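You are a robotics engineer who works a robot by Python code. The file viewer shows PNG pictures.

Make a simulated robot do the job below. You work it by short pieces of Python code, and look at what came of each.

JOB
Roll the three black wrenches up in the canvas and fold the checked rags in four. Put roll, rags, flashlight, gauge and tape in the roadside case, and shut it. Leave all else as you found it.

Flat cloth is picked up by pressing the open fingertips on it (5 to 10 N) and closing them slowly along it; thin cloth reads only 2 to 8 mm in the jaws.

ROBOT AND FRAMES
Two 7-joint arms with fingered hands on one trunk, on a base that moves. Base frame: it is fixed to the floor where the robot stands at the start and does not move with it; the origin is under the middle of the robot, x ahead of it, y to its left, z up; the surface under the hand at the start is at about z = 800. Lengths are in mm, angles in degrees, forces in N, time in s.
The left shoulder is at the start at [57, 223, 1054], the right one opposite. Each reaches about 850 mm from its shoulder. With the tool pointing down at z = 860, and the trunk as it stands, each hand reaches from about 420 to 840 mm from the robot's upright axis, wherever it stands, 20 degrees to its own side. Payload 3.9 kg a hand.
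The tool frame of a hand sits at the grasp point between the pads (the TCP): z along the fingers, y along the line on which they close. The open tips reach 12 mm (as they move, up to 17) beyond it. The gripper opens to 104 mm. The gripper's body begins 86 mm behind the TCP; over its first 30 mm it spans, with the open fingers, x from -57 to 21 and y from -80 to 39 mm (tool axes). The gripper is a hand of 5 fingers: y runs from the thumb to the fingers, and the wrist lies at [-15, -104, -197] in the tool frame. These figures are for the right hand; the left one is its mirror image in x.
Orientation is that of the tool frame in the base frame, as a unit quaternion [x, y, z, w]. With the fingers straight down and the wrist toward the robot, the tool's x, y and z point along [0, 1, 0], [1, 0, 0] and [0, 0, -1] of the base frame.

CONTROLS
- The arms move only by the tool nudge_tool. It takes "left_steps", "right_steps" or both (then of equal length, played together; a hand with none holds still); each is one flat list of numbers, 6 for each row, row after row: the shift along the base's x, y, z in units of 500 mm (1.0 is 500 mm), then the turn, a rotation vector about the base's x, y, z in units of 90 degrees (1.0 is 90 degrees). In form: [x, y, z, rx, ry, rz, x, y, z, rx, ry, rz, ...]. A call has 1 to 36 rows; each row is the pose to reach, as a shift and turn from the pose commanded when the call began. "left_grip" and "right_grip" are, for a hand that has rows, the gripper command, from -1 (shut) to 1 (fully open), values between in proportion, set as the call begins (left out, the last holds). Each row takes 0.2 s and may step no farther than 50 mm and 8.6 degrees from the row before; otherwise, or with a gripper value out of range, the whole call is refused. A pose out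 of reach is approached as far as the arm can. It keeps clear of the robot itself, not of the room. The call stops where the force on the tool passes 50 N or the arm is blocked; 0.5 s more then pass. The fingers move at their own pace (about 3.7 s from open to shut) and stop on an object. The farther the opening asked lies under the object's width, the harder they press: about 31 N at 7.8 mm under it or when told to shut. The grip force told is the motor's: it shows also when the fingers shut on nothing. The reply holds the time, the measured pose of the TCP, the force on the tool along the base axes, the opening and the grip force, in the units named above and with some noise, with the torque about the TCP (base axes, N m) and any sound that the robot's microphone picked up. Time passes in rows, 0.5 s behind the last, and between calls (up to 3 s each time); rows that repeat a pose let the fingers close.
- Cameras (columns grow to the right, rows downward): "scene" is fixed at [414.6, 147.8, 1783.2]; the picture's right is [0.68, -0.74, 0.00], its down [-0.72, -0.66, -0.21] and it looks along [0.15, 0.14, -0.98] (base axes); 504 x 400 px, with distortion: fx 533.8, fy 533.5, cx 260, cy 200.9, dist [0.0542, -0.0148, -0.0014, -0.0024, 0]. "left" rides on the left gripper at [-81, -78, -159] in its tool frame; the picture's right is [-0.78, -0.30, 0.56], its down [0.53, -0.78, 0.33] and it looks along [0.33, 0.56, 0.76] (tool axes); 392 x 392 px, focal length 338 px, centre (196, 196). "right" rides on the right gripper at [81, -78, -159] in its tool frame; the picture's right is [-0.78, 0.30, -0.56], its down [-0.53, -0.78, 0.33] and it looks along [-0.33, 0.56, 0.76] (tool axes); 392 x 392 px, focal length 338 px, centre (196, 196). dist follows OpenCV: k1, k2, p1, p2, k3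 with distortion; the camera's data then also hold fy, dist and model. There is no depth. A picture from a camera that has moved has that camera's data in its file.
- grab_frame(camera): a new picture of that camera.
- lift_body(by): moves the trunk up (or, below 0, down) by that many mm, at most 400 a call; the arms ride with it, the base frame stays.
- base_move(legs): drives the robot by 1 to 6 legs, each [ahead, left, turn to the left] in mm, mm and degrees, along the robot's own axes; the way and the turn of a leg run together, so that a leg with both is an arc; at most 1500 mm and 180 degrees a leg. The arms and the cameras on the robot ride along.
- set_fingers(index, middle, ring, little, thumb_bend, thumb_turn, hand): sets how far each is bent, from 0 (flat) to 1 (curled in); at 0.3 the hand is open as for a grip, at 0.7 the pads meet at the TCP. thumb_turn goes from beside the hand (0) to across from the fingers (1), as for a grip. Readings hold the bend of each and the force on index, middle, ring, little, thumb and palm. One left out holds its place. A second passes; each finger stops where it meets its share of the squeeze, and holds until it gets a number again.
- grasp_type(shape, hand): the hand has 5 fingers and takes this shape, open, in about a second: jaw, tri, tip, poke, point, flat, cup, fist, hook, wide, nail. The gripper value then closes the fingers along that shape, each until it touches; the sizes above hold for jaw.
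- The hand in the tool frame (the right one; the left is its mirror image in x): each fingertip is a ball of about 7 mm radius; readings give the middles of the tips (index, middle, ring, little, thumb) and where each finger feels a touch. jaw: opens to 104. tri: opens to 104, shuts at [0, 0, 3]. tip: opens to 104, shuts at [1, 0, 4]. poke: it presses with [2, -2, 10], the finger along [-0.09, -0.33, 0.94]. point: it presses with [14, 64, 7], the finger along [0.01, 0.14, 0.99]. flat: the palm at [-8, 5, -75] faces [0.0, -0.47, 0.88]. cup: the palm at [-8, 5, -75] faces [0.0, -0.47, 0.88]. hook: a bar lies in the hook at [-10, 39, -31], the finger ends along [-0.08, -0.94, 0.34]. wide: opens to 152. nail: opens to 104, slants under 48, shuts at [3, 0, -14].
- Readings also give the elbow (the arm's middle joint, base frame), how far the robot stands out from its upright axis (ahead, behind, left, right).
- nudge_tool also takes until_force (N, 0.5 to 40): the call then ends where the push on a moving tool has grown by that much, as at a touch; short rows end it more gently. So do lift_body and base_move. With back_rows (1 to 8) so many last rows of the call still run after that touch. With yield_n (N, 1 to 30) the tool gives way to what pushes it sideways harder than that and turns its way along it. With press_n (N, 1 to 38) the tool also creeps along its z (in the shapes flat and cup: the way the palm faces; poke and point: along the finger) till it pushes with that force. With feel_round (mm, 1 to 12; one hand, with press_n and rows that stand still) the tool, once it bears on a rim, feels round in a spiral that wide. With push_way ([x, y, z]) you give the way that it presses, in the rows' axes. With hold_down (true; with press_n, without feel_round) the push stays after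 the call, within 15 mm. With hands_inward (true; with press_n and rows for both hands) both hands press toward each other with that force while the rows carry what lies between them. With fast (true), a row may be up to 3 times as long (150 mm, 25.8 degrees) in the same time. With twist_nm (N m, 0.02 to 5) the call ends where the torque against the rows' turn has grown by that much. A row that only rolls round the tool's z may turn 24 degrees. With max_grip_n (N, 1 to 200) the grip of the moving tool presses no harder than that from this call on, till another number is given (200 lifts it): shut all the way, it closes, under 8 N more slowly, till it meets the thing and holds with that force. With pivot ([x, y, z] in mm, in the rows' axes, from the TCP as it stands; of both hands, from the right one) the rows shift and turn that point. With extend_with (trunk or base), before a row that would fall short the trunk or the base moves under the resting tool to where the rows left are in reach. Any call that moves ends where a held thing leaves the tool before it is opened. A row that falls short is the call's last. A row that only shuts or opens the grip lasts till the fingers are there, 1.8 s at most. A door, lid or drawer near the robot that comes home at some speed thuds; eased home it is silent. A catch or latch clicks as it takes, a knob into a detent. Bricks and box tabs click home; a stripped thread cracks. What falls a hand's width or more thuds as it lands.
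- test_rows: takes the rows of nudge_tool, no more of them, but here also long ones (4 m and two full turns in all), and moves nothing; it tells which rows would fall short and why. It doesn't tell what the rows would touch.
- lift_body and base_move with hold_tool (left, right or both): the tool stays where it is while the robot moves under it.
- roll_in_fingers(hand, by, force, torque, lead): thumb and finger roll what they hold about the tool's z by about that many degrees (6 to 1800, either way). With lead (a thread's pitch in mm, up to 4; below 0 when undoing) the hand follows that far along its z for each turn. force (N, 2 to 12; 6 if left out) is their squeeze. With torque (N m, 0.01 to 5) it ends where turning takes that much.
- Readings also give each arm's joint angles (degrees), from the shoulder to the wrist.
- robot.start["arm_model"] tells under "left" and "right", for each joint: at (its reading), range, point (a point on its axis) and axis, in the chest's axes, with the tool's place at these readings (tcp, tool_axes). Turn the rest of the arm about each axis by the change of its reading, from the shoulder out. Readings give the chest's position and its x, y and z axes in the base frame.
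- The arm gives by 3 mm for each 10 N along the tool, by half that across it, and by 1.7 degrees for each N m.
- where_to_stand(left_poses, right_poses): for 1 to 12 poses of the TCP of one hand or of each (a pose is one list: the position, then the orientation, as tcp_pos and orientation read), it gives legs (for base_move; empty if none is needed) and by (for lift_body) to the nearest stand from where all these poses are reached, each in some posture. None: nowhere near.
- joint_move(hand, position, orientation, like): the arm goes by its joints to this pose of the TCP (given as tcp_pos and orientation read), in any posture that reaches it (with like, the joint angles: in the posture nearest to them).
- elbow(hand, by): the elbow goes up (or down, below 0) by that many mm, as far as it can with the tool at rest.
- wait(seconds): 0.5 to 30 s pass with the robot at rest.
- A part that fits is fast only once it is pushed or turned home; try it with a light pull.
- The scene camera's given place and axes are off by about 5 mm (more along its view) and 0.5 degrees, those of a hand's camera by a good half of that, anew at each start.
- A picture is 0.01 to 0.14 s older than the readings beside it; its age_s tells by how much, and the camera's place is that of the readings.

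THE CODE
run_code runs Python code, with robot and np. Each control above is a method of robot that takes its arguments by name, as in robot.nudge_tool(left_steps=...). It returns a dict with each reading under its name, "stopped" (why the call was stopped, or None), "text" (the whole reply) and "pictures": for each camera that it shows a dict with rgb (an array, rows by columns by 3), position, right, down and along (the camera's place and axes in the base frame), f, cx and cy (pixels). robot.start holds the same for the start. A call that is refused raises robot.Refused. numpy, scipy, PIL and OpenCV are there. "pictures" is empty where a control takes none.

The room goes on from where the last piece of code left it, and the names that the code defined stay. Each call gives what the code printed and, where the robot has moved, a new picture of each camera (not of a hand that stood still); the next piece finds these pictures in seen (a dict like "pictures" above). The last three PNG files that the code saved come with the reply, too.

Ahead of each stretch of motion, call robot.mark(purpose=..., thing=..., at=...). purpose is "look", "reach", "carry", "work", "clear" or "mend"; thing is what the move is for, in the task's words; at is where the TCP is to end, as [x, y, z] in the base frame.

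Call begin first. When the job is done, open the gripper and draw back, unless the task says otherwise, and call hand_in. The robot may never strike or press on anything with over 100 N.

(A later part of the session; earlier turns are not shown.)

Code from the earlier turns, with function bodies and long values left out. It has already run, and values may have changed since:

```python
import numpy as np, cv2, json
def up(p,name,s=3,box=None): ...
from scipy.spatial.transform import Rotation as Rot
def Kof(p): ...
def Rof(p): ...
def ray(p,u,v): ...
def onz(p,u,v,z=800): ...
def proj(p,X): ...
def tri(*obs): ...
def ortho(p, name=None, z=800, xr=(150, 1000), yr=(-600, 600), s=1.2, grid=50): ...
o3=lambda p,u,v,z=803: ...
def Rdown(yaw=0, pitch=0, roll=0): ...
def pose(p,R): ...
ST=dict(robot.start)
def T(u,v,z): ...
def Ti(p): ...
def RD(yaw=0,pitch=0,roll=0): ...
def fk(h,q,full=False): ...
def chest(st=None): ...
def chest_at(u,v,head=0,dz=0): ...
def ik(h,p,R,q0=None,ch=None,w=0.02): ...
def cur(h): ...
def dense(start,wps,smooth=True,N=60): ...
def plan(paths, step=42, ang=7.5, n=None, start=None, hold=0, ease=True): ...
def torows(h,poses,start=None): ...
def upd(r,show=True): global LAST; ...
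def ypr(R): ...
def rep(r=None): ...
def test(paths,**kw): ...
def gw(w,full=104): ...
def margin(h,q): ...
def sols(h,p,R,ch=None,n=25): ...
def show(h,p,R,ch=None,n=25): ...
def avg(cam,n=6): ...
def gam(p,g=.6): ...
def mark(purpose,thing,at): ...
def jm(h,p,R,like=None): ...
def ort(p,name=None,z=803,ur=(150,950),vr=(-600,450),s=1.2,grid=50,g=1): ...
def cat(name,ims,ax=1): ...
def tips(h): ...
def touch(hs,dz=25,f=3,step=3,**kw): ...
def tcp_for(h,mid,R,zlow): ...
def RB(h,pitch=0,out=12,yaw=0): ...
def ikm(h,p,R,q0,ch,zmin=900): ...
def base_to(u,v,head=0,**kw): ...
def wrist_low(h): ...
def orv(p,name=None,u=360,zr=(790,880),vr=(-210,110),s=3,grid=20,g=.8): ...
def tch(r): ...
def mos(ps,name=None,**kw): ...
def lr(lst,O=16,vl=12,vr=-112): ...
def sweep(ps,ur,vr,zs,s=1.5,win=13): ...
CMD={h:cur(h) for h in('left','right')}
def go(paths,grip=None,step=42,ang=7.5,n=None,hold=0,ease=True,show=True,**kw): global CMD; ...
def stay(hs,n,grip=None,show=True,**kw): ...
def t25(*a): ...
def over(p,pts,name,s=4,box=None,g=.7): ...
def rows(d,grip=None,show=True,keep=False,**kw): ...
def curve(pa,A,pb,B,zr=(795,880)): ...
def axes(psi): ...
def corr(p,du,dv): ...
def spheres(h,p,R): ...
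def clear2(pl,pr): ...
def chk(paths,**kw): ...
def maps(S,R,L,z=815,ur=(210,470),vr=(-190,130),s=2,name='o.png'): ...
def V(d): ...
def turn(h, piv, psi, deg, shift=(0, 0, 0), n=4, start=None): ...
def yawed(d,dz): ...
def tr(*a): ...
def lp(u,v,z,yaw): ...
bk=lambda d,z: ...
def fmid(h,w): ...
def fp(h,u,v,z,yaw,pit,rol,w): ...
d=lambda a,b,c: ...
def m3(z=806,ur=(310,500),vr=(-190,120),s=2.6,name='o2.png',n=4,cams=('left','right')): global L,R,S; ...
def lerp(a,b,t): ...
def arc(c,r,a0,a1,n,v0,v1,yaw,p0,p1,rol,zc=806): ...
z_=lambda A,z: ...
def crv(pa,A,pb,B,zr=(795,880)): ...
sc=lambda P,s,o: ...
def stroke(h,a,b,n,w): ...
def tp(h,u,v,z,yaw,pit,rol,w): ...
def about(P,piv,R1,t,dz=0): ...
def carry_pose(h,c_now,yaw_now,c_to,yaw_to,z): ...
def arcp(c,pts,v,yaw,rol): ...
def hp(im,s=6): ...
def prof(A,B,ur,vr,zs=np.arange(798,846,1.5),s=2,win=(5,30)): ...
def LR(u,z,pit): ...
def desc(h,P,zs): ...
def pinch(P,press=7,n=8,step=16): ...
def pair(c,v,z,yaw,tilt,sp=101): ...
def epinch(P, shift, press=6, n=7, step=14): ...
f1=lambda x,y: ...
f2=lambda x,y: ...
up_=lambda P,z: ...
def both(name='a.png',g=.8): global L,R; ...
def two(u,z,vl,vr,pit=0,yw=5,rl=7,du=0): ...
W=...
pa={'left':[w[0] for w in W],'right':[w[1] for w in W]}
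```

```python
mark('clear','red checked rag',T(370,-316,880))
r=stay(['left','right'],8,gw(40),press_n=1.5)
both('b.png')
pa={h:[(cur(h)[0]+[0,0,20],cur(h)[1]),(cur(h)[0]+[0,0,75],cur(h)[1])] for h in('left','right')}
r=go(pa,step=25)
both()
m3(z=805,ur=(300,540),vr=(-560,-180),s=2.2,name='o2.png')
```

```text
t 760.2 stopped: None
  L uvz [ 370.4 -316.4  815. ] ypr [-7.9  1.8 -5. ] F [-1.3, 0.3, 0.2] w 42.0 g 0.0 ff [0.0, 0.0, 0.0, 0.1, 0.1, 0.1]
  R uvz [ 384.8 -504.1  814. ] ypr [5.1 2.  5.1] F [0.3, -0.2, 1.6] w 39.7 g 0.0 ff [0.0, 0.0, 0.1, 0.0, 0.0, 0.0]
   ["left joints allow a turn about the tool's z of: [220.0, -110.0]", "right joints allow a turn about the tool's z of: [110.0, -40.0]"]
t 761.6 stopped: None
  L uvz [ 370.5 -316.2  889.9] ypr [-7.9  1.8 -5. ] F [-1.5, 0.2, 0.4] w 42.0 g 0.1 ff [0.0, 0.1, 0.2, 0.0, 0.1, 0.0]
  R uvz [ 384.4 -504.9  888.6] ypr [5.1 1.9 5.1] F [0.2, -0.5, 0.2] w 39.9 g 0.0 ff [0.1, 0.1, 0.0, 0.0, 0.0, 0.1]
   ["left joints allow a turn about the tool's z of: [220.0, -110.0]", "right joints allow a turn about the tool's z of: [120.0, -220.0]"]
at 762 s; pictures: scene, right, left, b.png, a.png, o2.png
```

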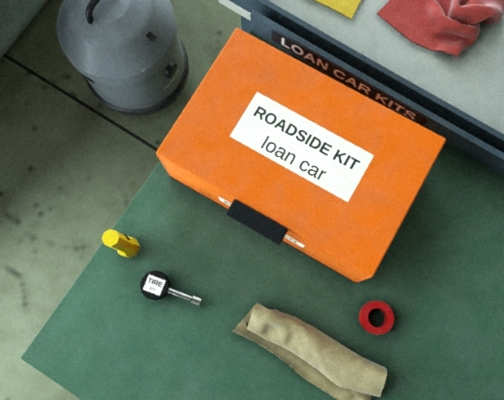

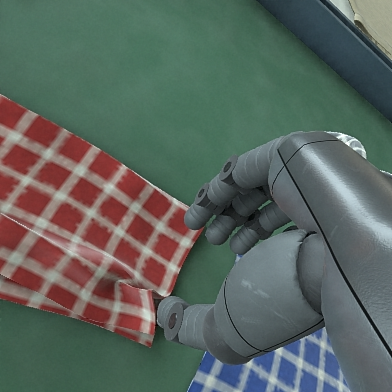

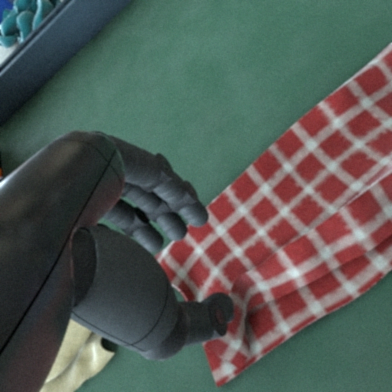

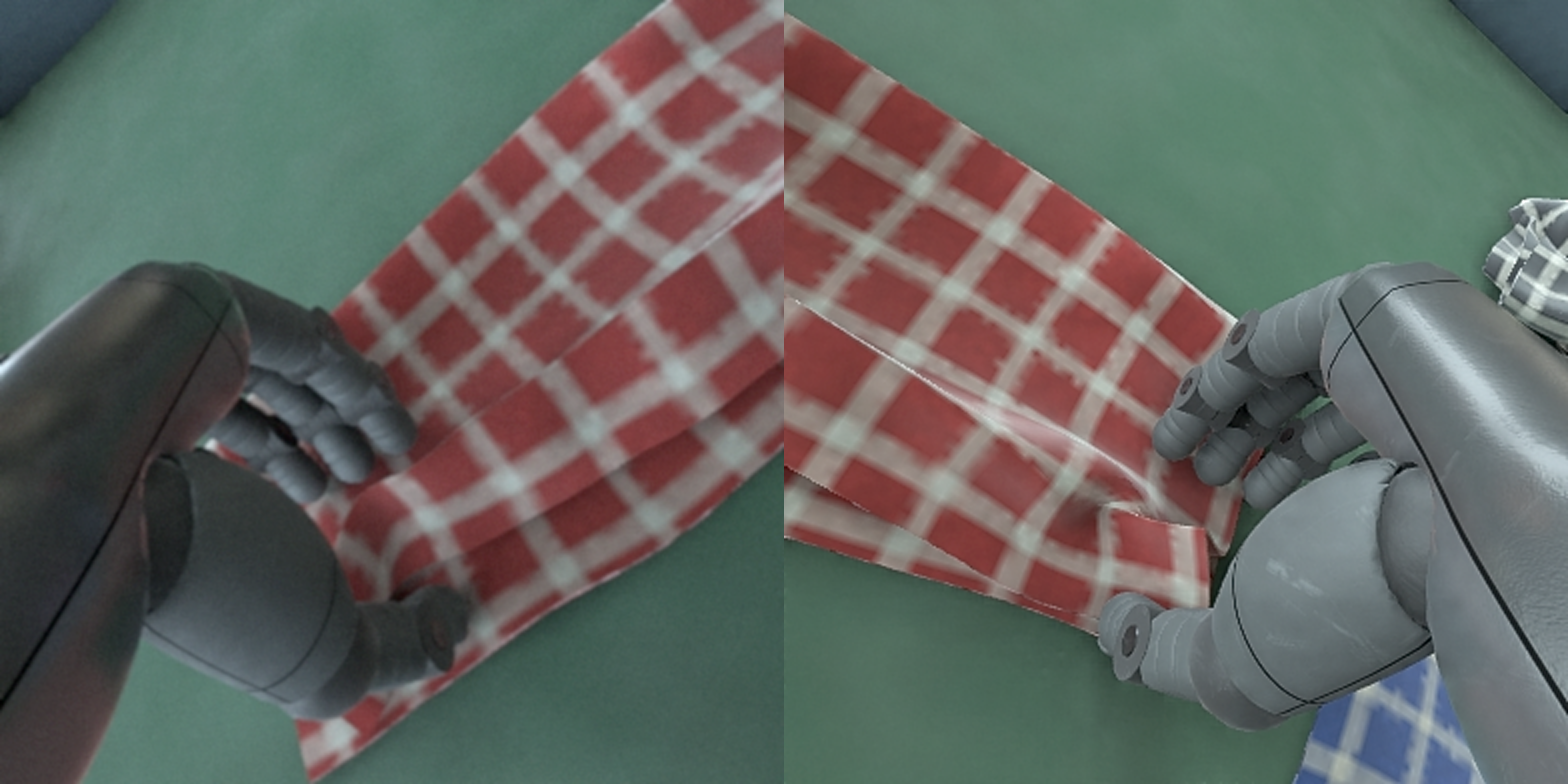

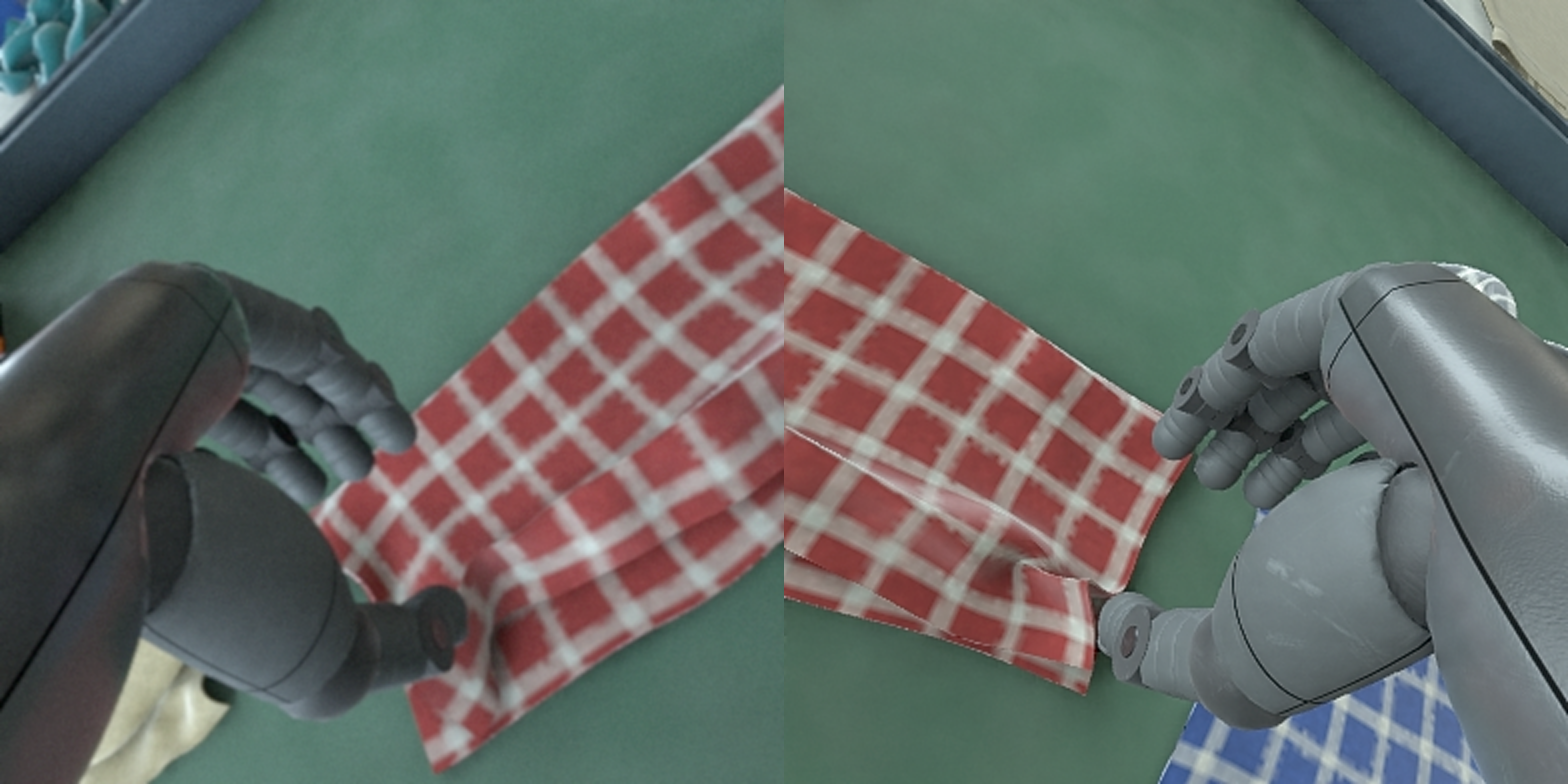

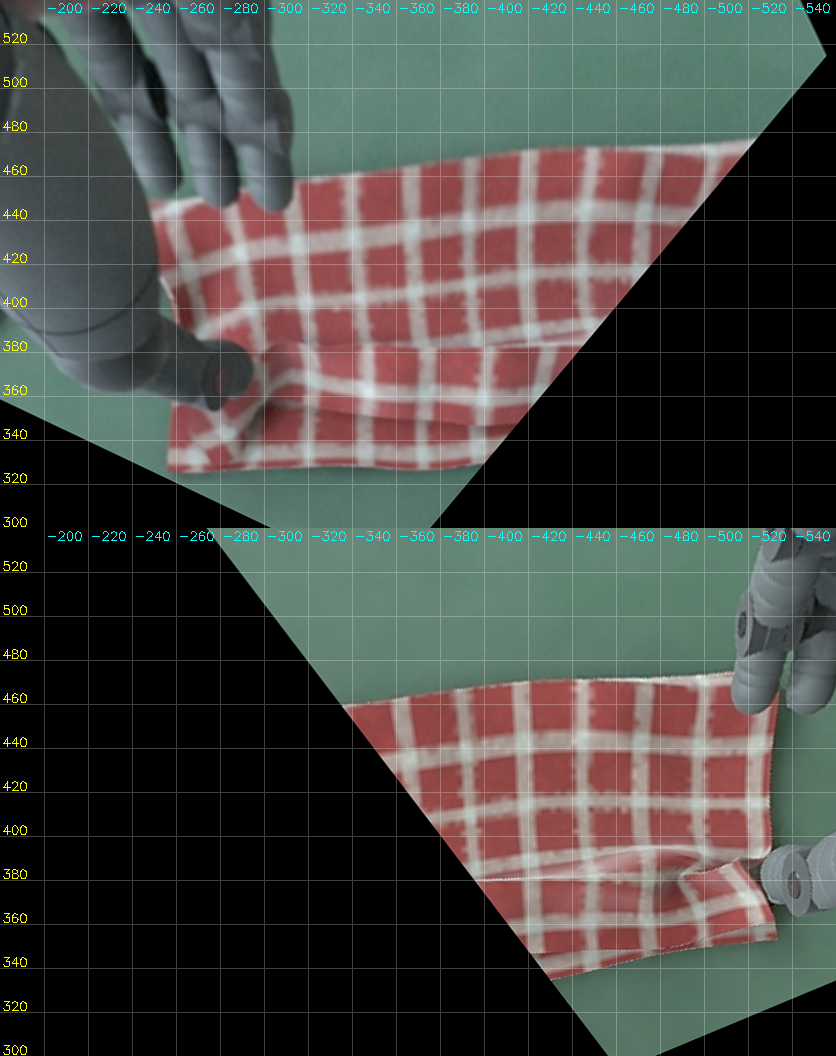

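```python
PL=tp('left',364,-320,810,-3,4,-6,32);PR=tp('right',368,-500,810,5,5,6,32)
print(clear2(PL,PR))
mark('work','red checked rag',PL[0])
r=go({'left':[up_(PL,25),up_(PL,6)],'right':[up_(PR,25),up_(PR,6)]},grip={'left':gw(32),'right':gw(32)},step=24,show=False)
r=go({'left':[PL],'right':[PR]},step=24,show=False)
r=stay(['left','right'],2,None,press_n=3.5,show=False)
for h in('left','right'): print(h,tips(h)[[0,1,2,4]].round(1).tolist());CMD[h]=cur(h)
tch(r)
sh={'left':V([-11,0,0]),'right':V([0,0,0])}
ks=[.25,.5,.75,1,1]
r=rows({h:[(CMD[h][0]+sh[h]*k,CMD[h][1]) for k in ks] for h in sh},grip={'left':gw(56),'right':gw(52)},keep=True,press_n=3.5)
both()
m3(z=805,ur=(300,540),vr=(-560,-180),s=2.2,name='o2.png')
```

```text
(9, 150)
left [[410.1, -328.2, 813.7], [411.0, -312.0, 812.4], [413.0, -295.1, 814.7], [364.3, -320.1, 810.9]]
right [[413.2, -490.7, 814.3], [416.2, -507.0, 812.7], [417.5, -524.3, 813.8], [367.8, -499.9, 811.3]]
[]
t 765.9 stopped: None
  L uvz [ 377.2 -320.5  814. ] ypr [-2.6  4.2 -5.7] F [-1.1, 0.5, 0.2] w 36.8 g 0.0 ff [0.0, 0.0, 0.1, 0.0, 0.0, 0.0]
  R uvz [ 392.3 -498.3  815.2] ypr [4.5 4.6 6.3] F [1.0, -0.4, 3.4] w 47.0 g 0.1 ff [0.0, 0.0, 0.0, 0.1, 0.1, 0.0]
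   ["left joints allow a turn about the tool's z of: [230.0, -100.0]", "right joints allow a turn about the tool's z of: [110.0, -40.0]"]
at 767 s; pictures: scene, right, left, a.png, o2.png
```

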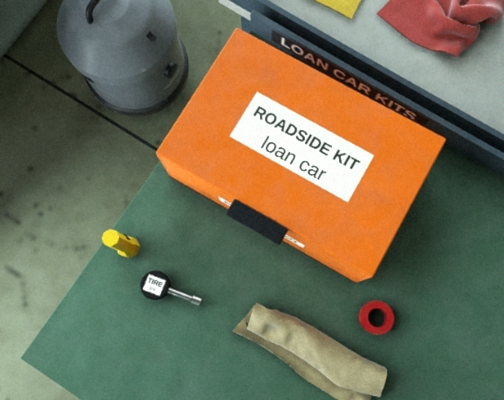

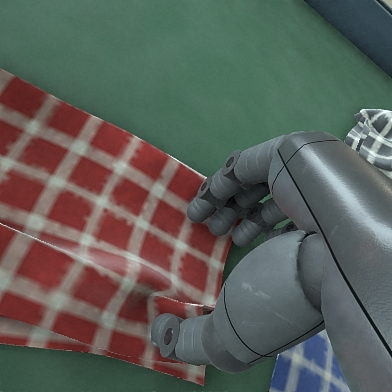

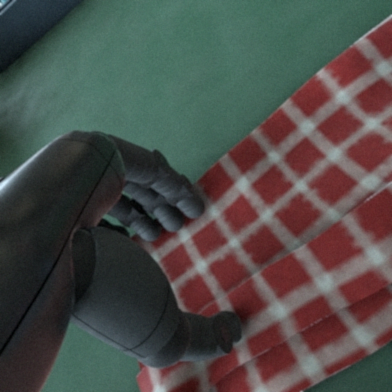

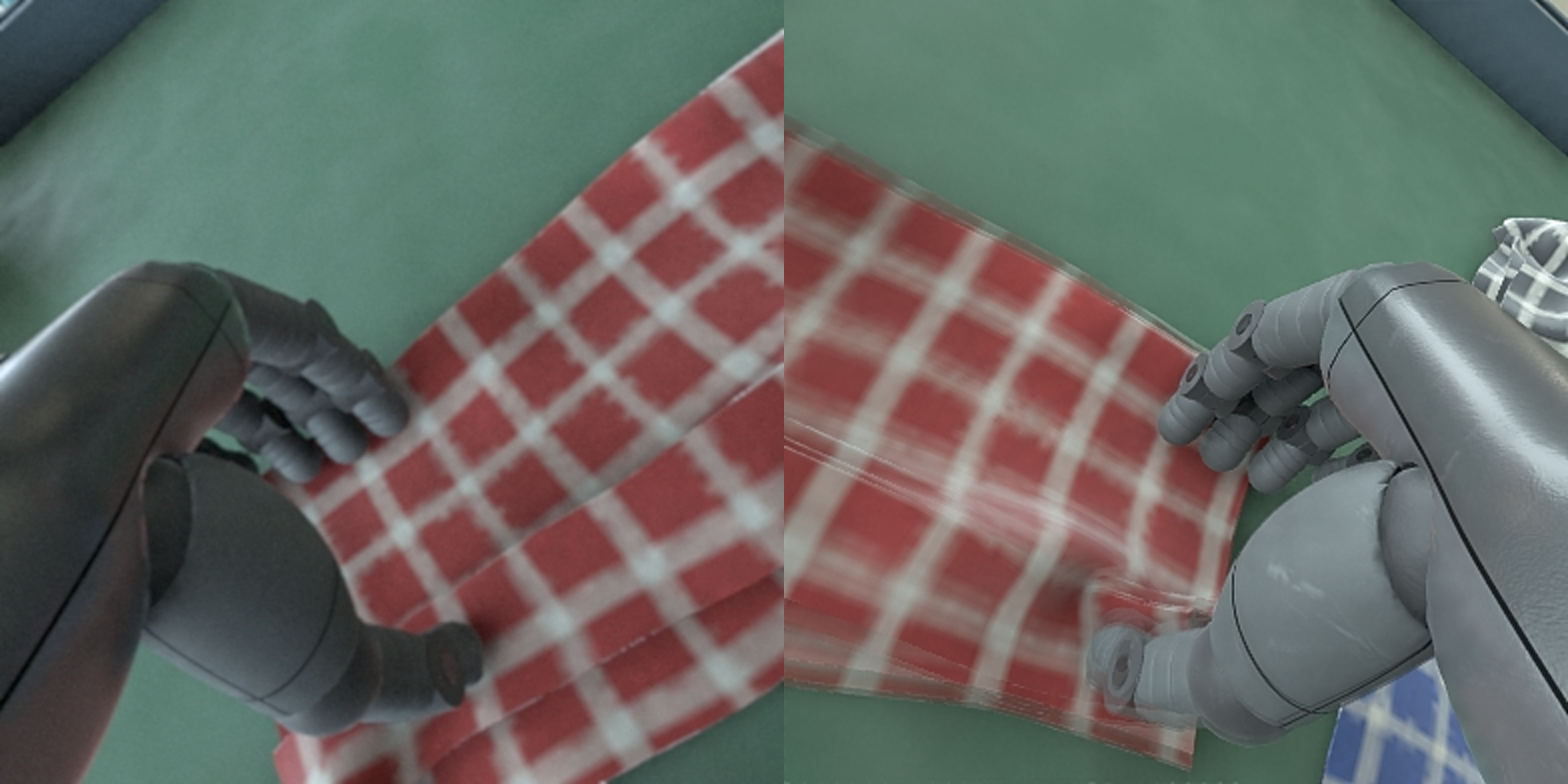

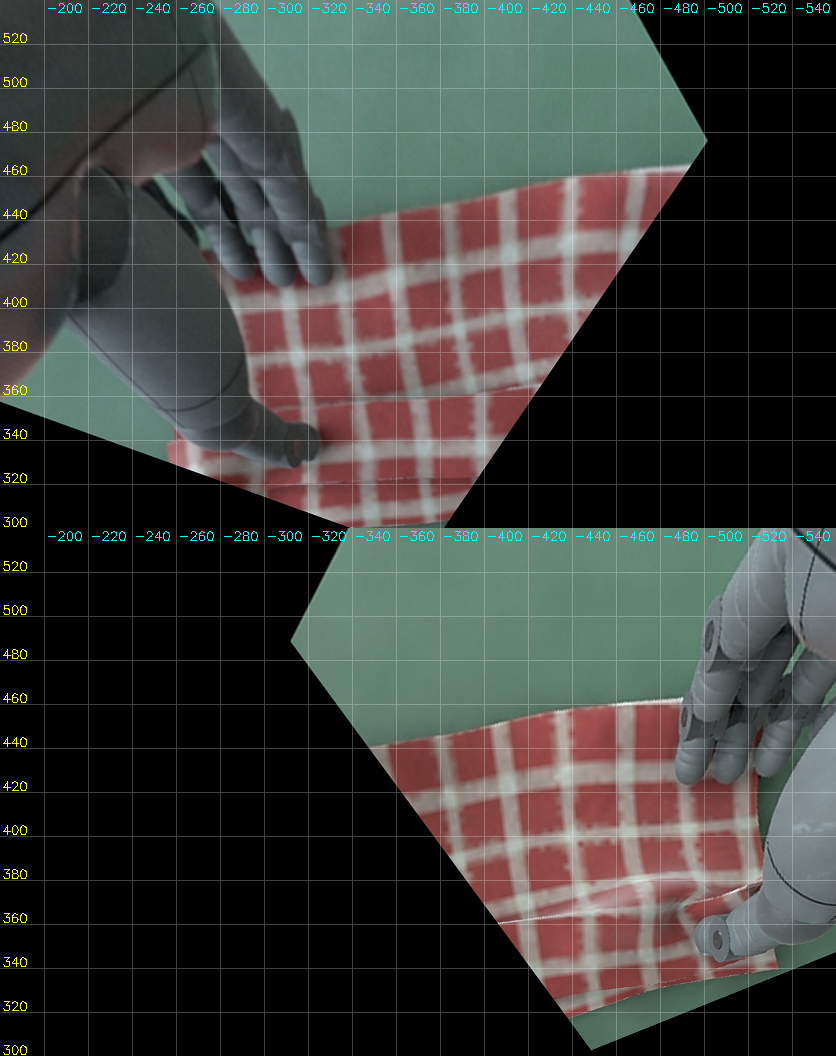

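```python
for h in('left','right'): print(h,ST[h+'_width'],tips(h)[[0,1,2,4]].round(1).tolist())
r=upd(robot.wait(seconds=0.5))
for h in('left','right'): print(h,ST[h+'_width'],tips(h)[[0,1,2,4]].round(1).tolist())
both()
```

```text
left 36.8 [[398.6, -326.8, 813.3], [403.9, -311.0, 811.5], [404.9, -294.5, 814.3], [358.5, -319.8, 810.6]]
right 47.0 [[423.0, -489.7, 815.1], [425.1, -506.4, 812.1], [426.9, -523.7, 815.1], [364.2, -499.0, 811.2]]
t 767.2 stopped: None
  L uvz [ 376.8 -320.8  816.4] ypr [-2.6  4.2 -5.9] F [-0.4, 0.2, 5.6] w 59.0 g 0.1 ff [0.1, 0.0, 0.0, 0.0, 0.0, 0.1]
  R uvz [ 391.4 -498.2  816.3] ypr [4.5 4.6 6.3] F [-0.5, -0.2, 4.2] w 54.4 g 0.0 ff [0.0, 0.0, 0.0, 0.0, 0.0, 0.1]
left 59.0 [[411.2, -329.1, 815.7], [412.5, -311.7, 813.6], [414.1, -295.3, 816.0], [339.2, -320.0, 810.9]]
right 54.4 [[423.2, -489.8, 816.2], [425.1, -506.5, 814.0], [427.5, -523.9, 814.9], [354.5, -500.2, 810.1]]
at 767 s; pictures: scene, a.png
```

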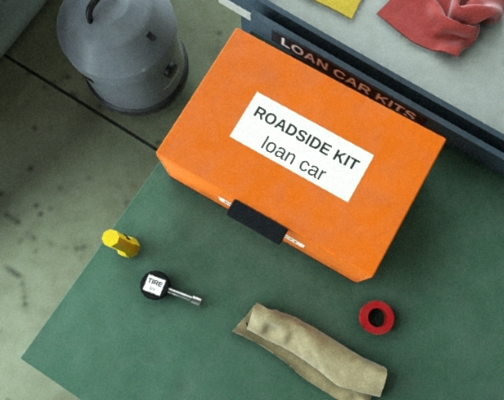

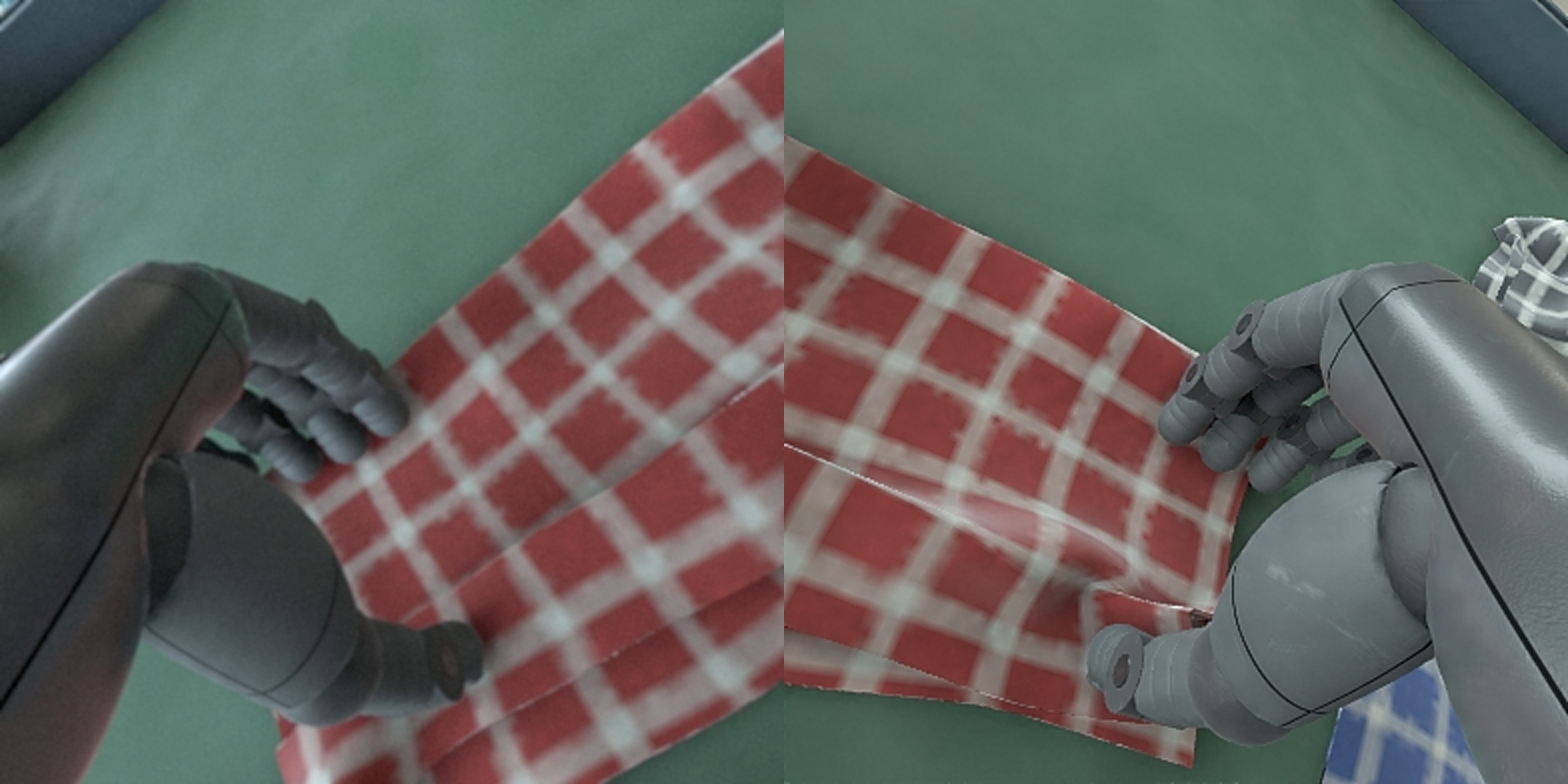

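```python
def tilt_about_thumb(h,dp):
    p,R_=cur(h);piv=p+R_.apply(ST[h+'_fingertips'][4]);ax=R_.apply([1,0,0]);ax[2]=0;ax/=np.linalg.norm(ax)
    Q=Rot.from_rotvec(ax*np.radians(dp));return (piv+Q.apply(p-piv),Q*R_)
P={'left':tilt_about_thumb('left',2.6),'right':tilt_about_thumb('right',3.4)}
for h in P: print(h,ypr(P[h][1]),np.array([Ti(P[h][0]+P[h][1].apply(x)) for x in ST[h+'_fingertips']])[[0,1,2,4]].round(1).tolist());CMD[h]=cur(h)
r=rows({h:[P[h]]*2 for h in P},keep=True,press_n=5,show=False)
for h in P: print(h,tips(h)[[0,1,2,4]].round(1).tolist());CMD[h]=cur(h)
sh={'left':V([-10,0,0]),'right':V([2,0,0])}
ks=[.1,.3,.55,.8,1,1,1,1]
r=rows({h:[(CMD[h][0]+sh[h]*k,CMD[h][1]) for k in ks] for h in sh},grip={'left':gw(76),'right':gw(73)},keep=True,press_n=5)
for h in P: print(h,tips(h)[[0,1,2,4]].round(1).tolist())
both()
m3(z=805,ur=(270,510),vr=(-560,-180),s=2.2,name='o2.png')
```

```text
left [-2.4  1.6 -5.9] [[411.3, -329.1, 812.5], [412.5, -311.7, 810.3], [414.3, -295.3, 812.6], [339.2, -320.0, 810.9]]
right [4.2 1.2 6.3] [[423.5, -489.8, 812.1], [425.2, -506.5, 809.9], [427.7, -523.8, 810.7], [354.5, -500.2, 810.1]]
left [[411.0, -329.6, 812.1], [412.3, -312.2, 810.0], [414.1, -295.8, 812.3], [339.8, -320.2, 810.1]]
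right [[424.0, -490.0, 812.4], [425.7, -506.7, 810.2], [428.2, -524.0, 811.1], [359.7, -500.5, 810.6]]
t 770.3 stopped: None
  L uvz [ 366.8 -320.9  814.5] ypr [-2.3  1.5 -5.9] F [-1.0, -0.3, 4.8] w 60.7 g 0.8 ff [0.0, 0.1, 0.0, 0.0, 0.0, 0.0]
  R uvz [ 394.8 -497.9  813.7] ypr [4.3 1.8 6.1] F [1.8, 0.2, 5.7] w 39.7 g 1.7 ff [0.0, 0.0, 0.1, 0.0, 0.0, 0.0]
   ["left joints allow a turn about the tool's z of: [230.0, -100.0]", "right joints allow a turn about the tool's z of: [110.0, -40.0]"]
left [[403.3, -329.1, 812.0], [402.9, -311.0, 810.6], [399.4, -295.7, 812.8], [328.7, -320.6, 810.9]]
right [[418.9, -490.0, 810.8], [427.4, -506.6, 809.7], [419.7, -523.6, 810.8], [371.9, -498.4, 811.2]]
at 770 s; pictures: scene, right, left, a.png, o2.png
```

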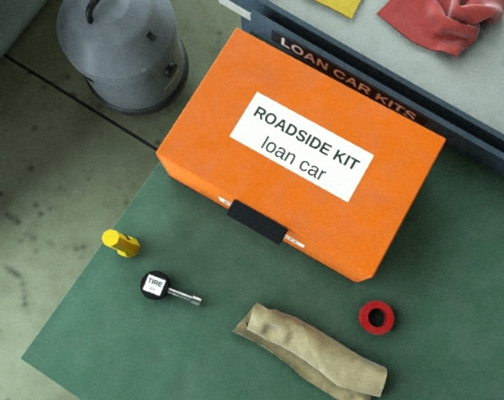

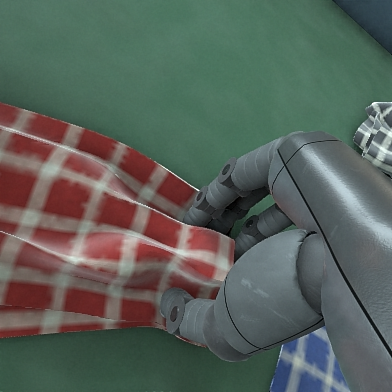

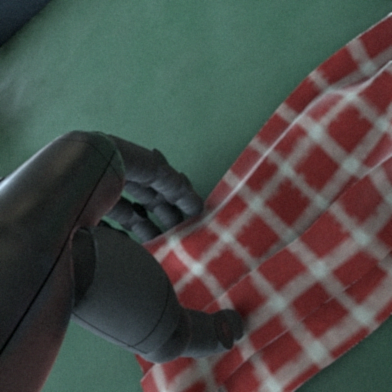

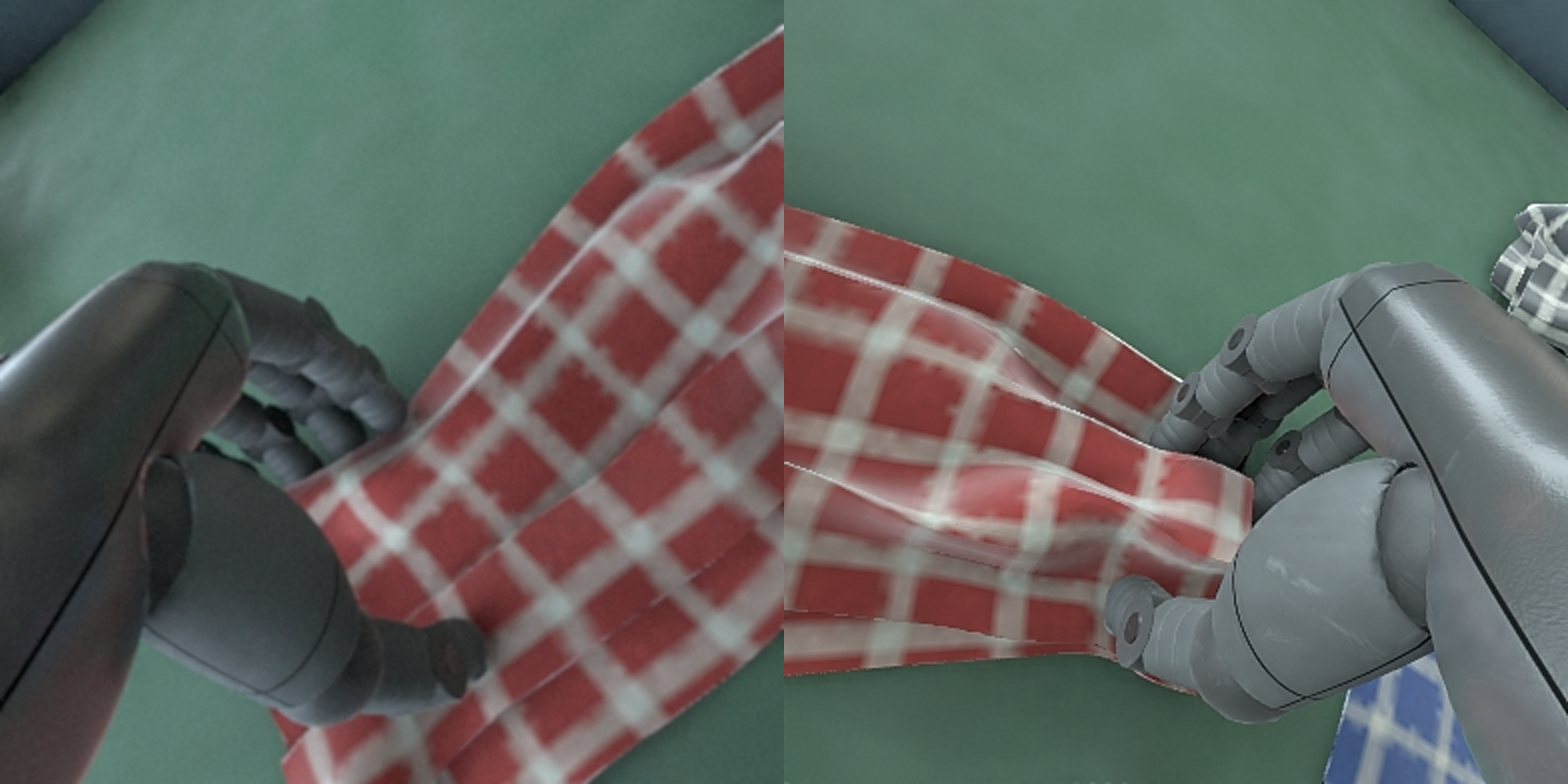

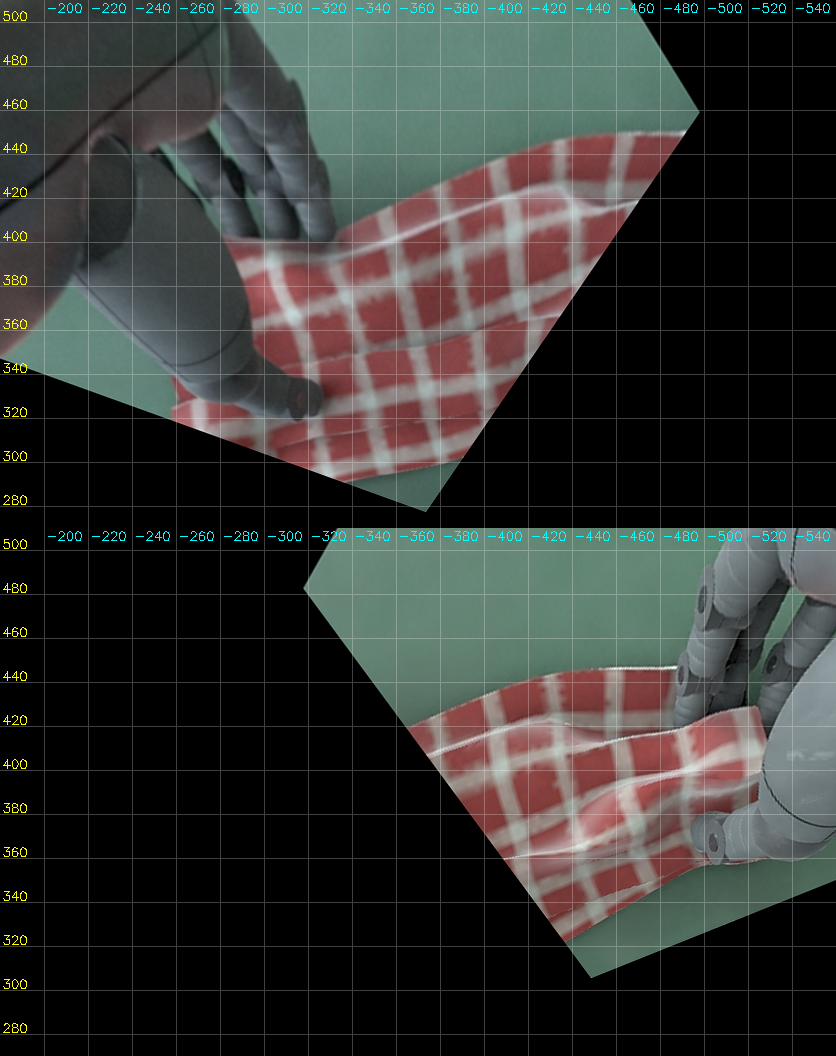

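```python
print(LAST['text'])
r=upd(robot.wait(seconds=0.5))
for h in('left','right'): print(h,ST[h+'_width'],ST[h+'_bend'],tips(h)[[0,1,2,4]].round(1).tolist())
both()
m3(z=805,ur=(270,510),vr=(-560,-180),s=2.2,name='o2.png')
```

```text
time: 770.3
left_tcp_pos: [418.3, -250.1, 814.5]
left_orientation: [0.655, 0.754, -0.024, 0.047]
left_ft_force: [-1.0, -0.3, 4.8]
left_mean force: [-1.96, -0.4, 5.89]
left_wrist_torque: [-0.09, 0.06, 0.01]
left_width: 60.7
left_gripper_force: 0.8
left_shape: jaw
left_bend: [0.47, 0.48, 0.51, 0.51, 0.46, 0.99]
left_finger forces: [0.0, 0.1, 0.0, 0.0, 0.0, 0.0]
left_fingertips: [[-6.5, 36.7, 4.1], [11.7, 35.5, 3.6], [26.5, 31.5, -0.2], [42.2, 34.9, -12.3], [-0.9, -38.2, 2.7]]
left_joint angles: [91.3, 35.8, -91.9, 118.0, 43.6, -77.2, 87.6]
left_elbow: [193.0, 51.0, 1024.0]
right_tcp_pos: [477.5, -419.3, 813.7]
right_orientation: [0.611, 0.789, 0.045, -0.032]
right_ft_force: [1.8, 0.2, 5.7]
right_mean force: [0.93, -0.1, 4.28]
right_wrist_torque: [-0.01, 0.05, 0.01]
right_width: 39.7
right_gripper_force: 1.7
right_shape: jaw
right_bend: [0.56, 0.51, 0.58, 0.58, 0.56, 1.0]
right_finger forces: [0.0, 0.0, 0.1, 0.0, 0.0, 0.0]
right_fingertips: [[5.8, 24.5, 4.3], [-11.4, 31.7, 3.8], [-27.6, 22.9, 0.7], [-42.9, 25.1, -12.5], [1.0, -23.0, 1.9]]
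right_joint angles: [104.2, 42.7, -107.2, 115.1, 48.7, -60.6, 85.0]
right_elbow: [319.0, -769.0, 1079.0]
left joints allow a turn about the tool's z of: [230.0, -100.0]
right joints allow a turn about the tool's z of: [110.0, -40.0]
trunk travel left (down, up): [-185.0, 207.0]
robot x, y, heading: [-60.8, -399.3, 10.3]
stands out: [590.0, 420.0, 460.0, 500.0]
chest position: [-44.5, -397.0, 1066.9]
chest axes: [[0.9723, 0.1757, -0.1541], [-0.1778, 0.9841, 0.0002], [0.1516, 0.0271, 0.9881]]
t 771.0 stopped: None
  L uvz [ 366.8 -320.9  814.5] ypr [-2.3  1.5 -5.9] F [-0.9, -0.2, 4.8] w 60.5 g 1.0 ff [0.0, 0.0, 0.1, 0.1, 0.0, 0.0]
  R uvz [ 395.3 -497.8  813.9] ypr [4.3 1.9 6.1] F [1.5, -0.4, 6.6] w 37.8 g 0.7 ff [0.0, 0.0, 0.0, 0.0, 0.0, 0.0]
left 60.5 [0.47, 0.48, 0.52, 0.52, 0.46, 0.99] [[403.3, -329.1, 812.0], [402.9, -311.0, 810.6], [399.2, -295.7, 812.8], [328.7, -320.6, 810.9]]
right 37.8 [0.57, 0.53, 0.59, 0.59, 0.57, 1.0] [[418.0, -489.9, 811.6], [425.5, -505.1, 809.3], [419.7, -524.2, 810.7], [370.9, -498.6, 810.2]]
at 771 s; pictures: scene, a.png, o2.png
```

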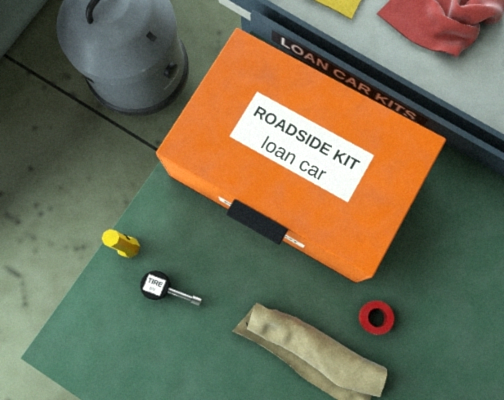

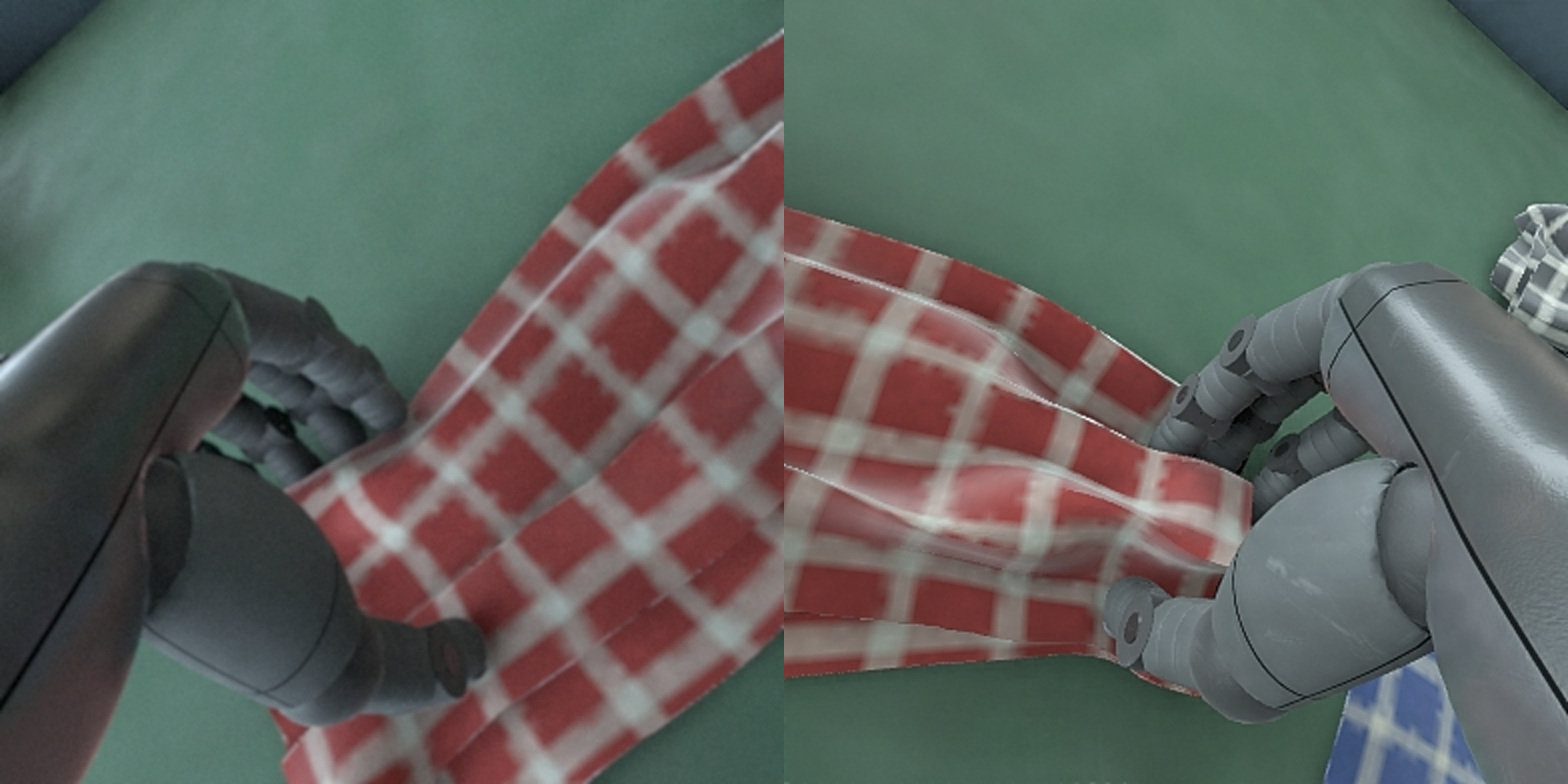

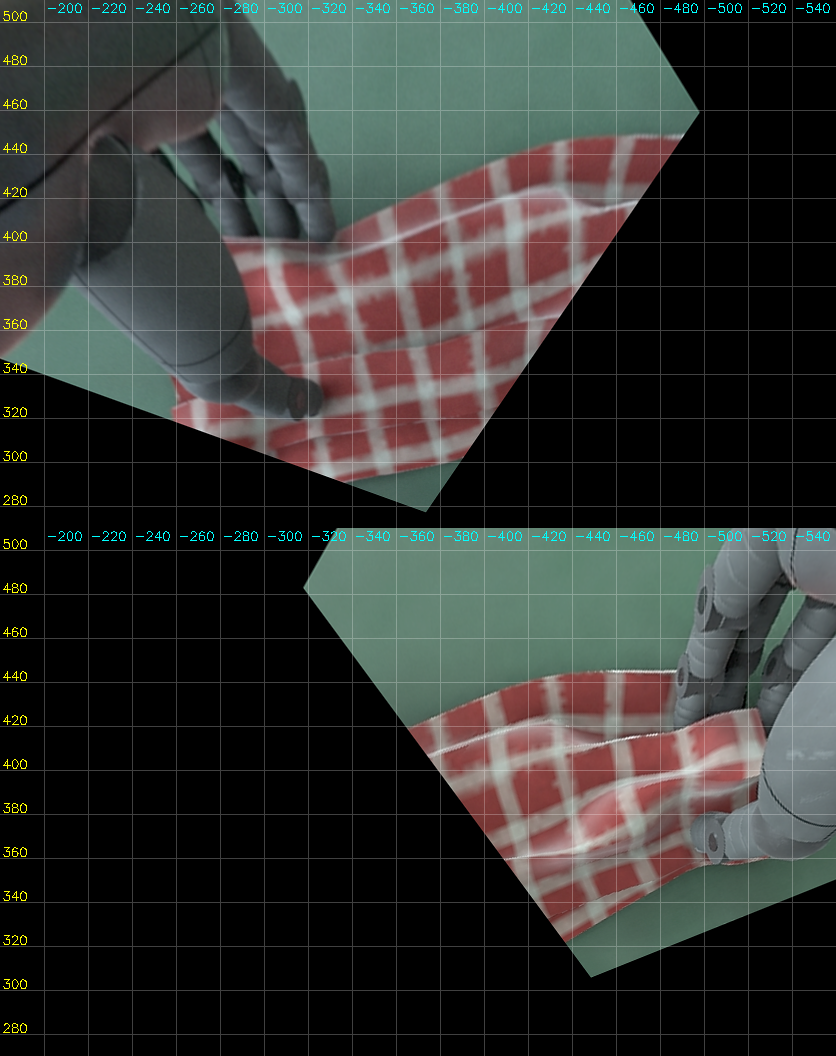

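```python
mark('clear','red checked rag',T(367,-320,900))
pa={h:[(cur(h)[0]+[0,0,20],cur(h)[1]),(cur(h)[0]+V([0,dv,85]),cur(h)[1])] for h,dv in(('left',30),('right',-12))}
r=go(pa,step=28)
both()
m3(z=806,ur=(270,510),vr=(-560,-180),s=2.2,name='o2.png')
```

```text
t 772.9 stopped: None
  L uvz [ 367.  -290.7  898.1] ypr [-2.3  1.7 -5.8] F [-1.2, 0.1, 0.1] w 79.4 g 0.1 ff [0.0, 0.1, 0.1, 0.0, 0.0, 0.0]
  R uvz [ 395.1 -509.9  895.5] ypr [4.3 1.6 6. ] F [0.3, -0.2, 0.3] w 73.1 g 0.0 ff [0.0, 0.1, 0.0, 0.0, 0.0, 0.1]
   ["left joints allow a turn about the tool's z of: [220.0, -110.0]", "right joints allow a turn about the tool's z of: [120.0, -210.0]"]
at 773 s; pictures: scene, right, left, a.png, o2.png
```

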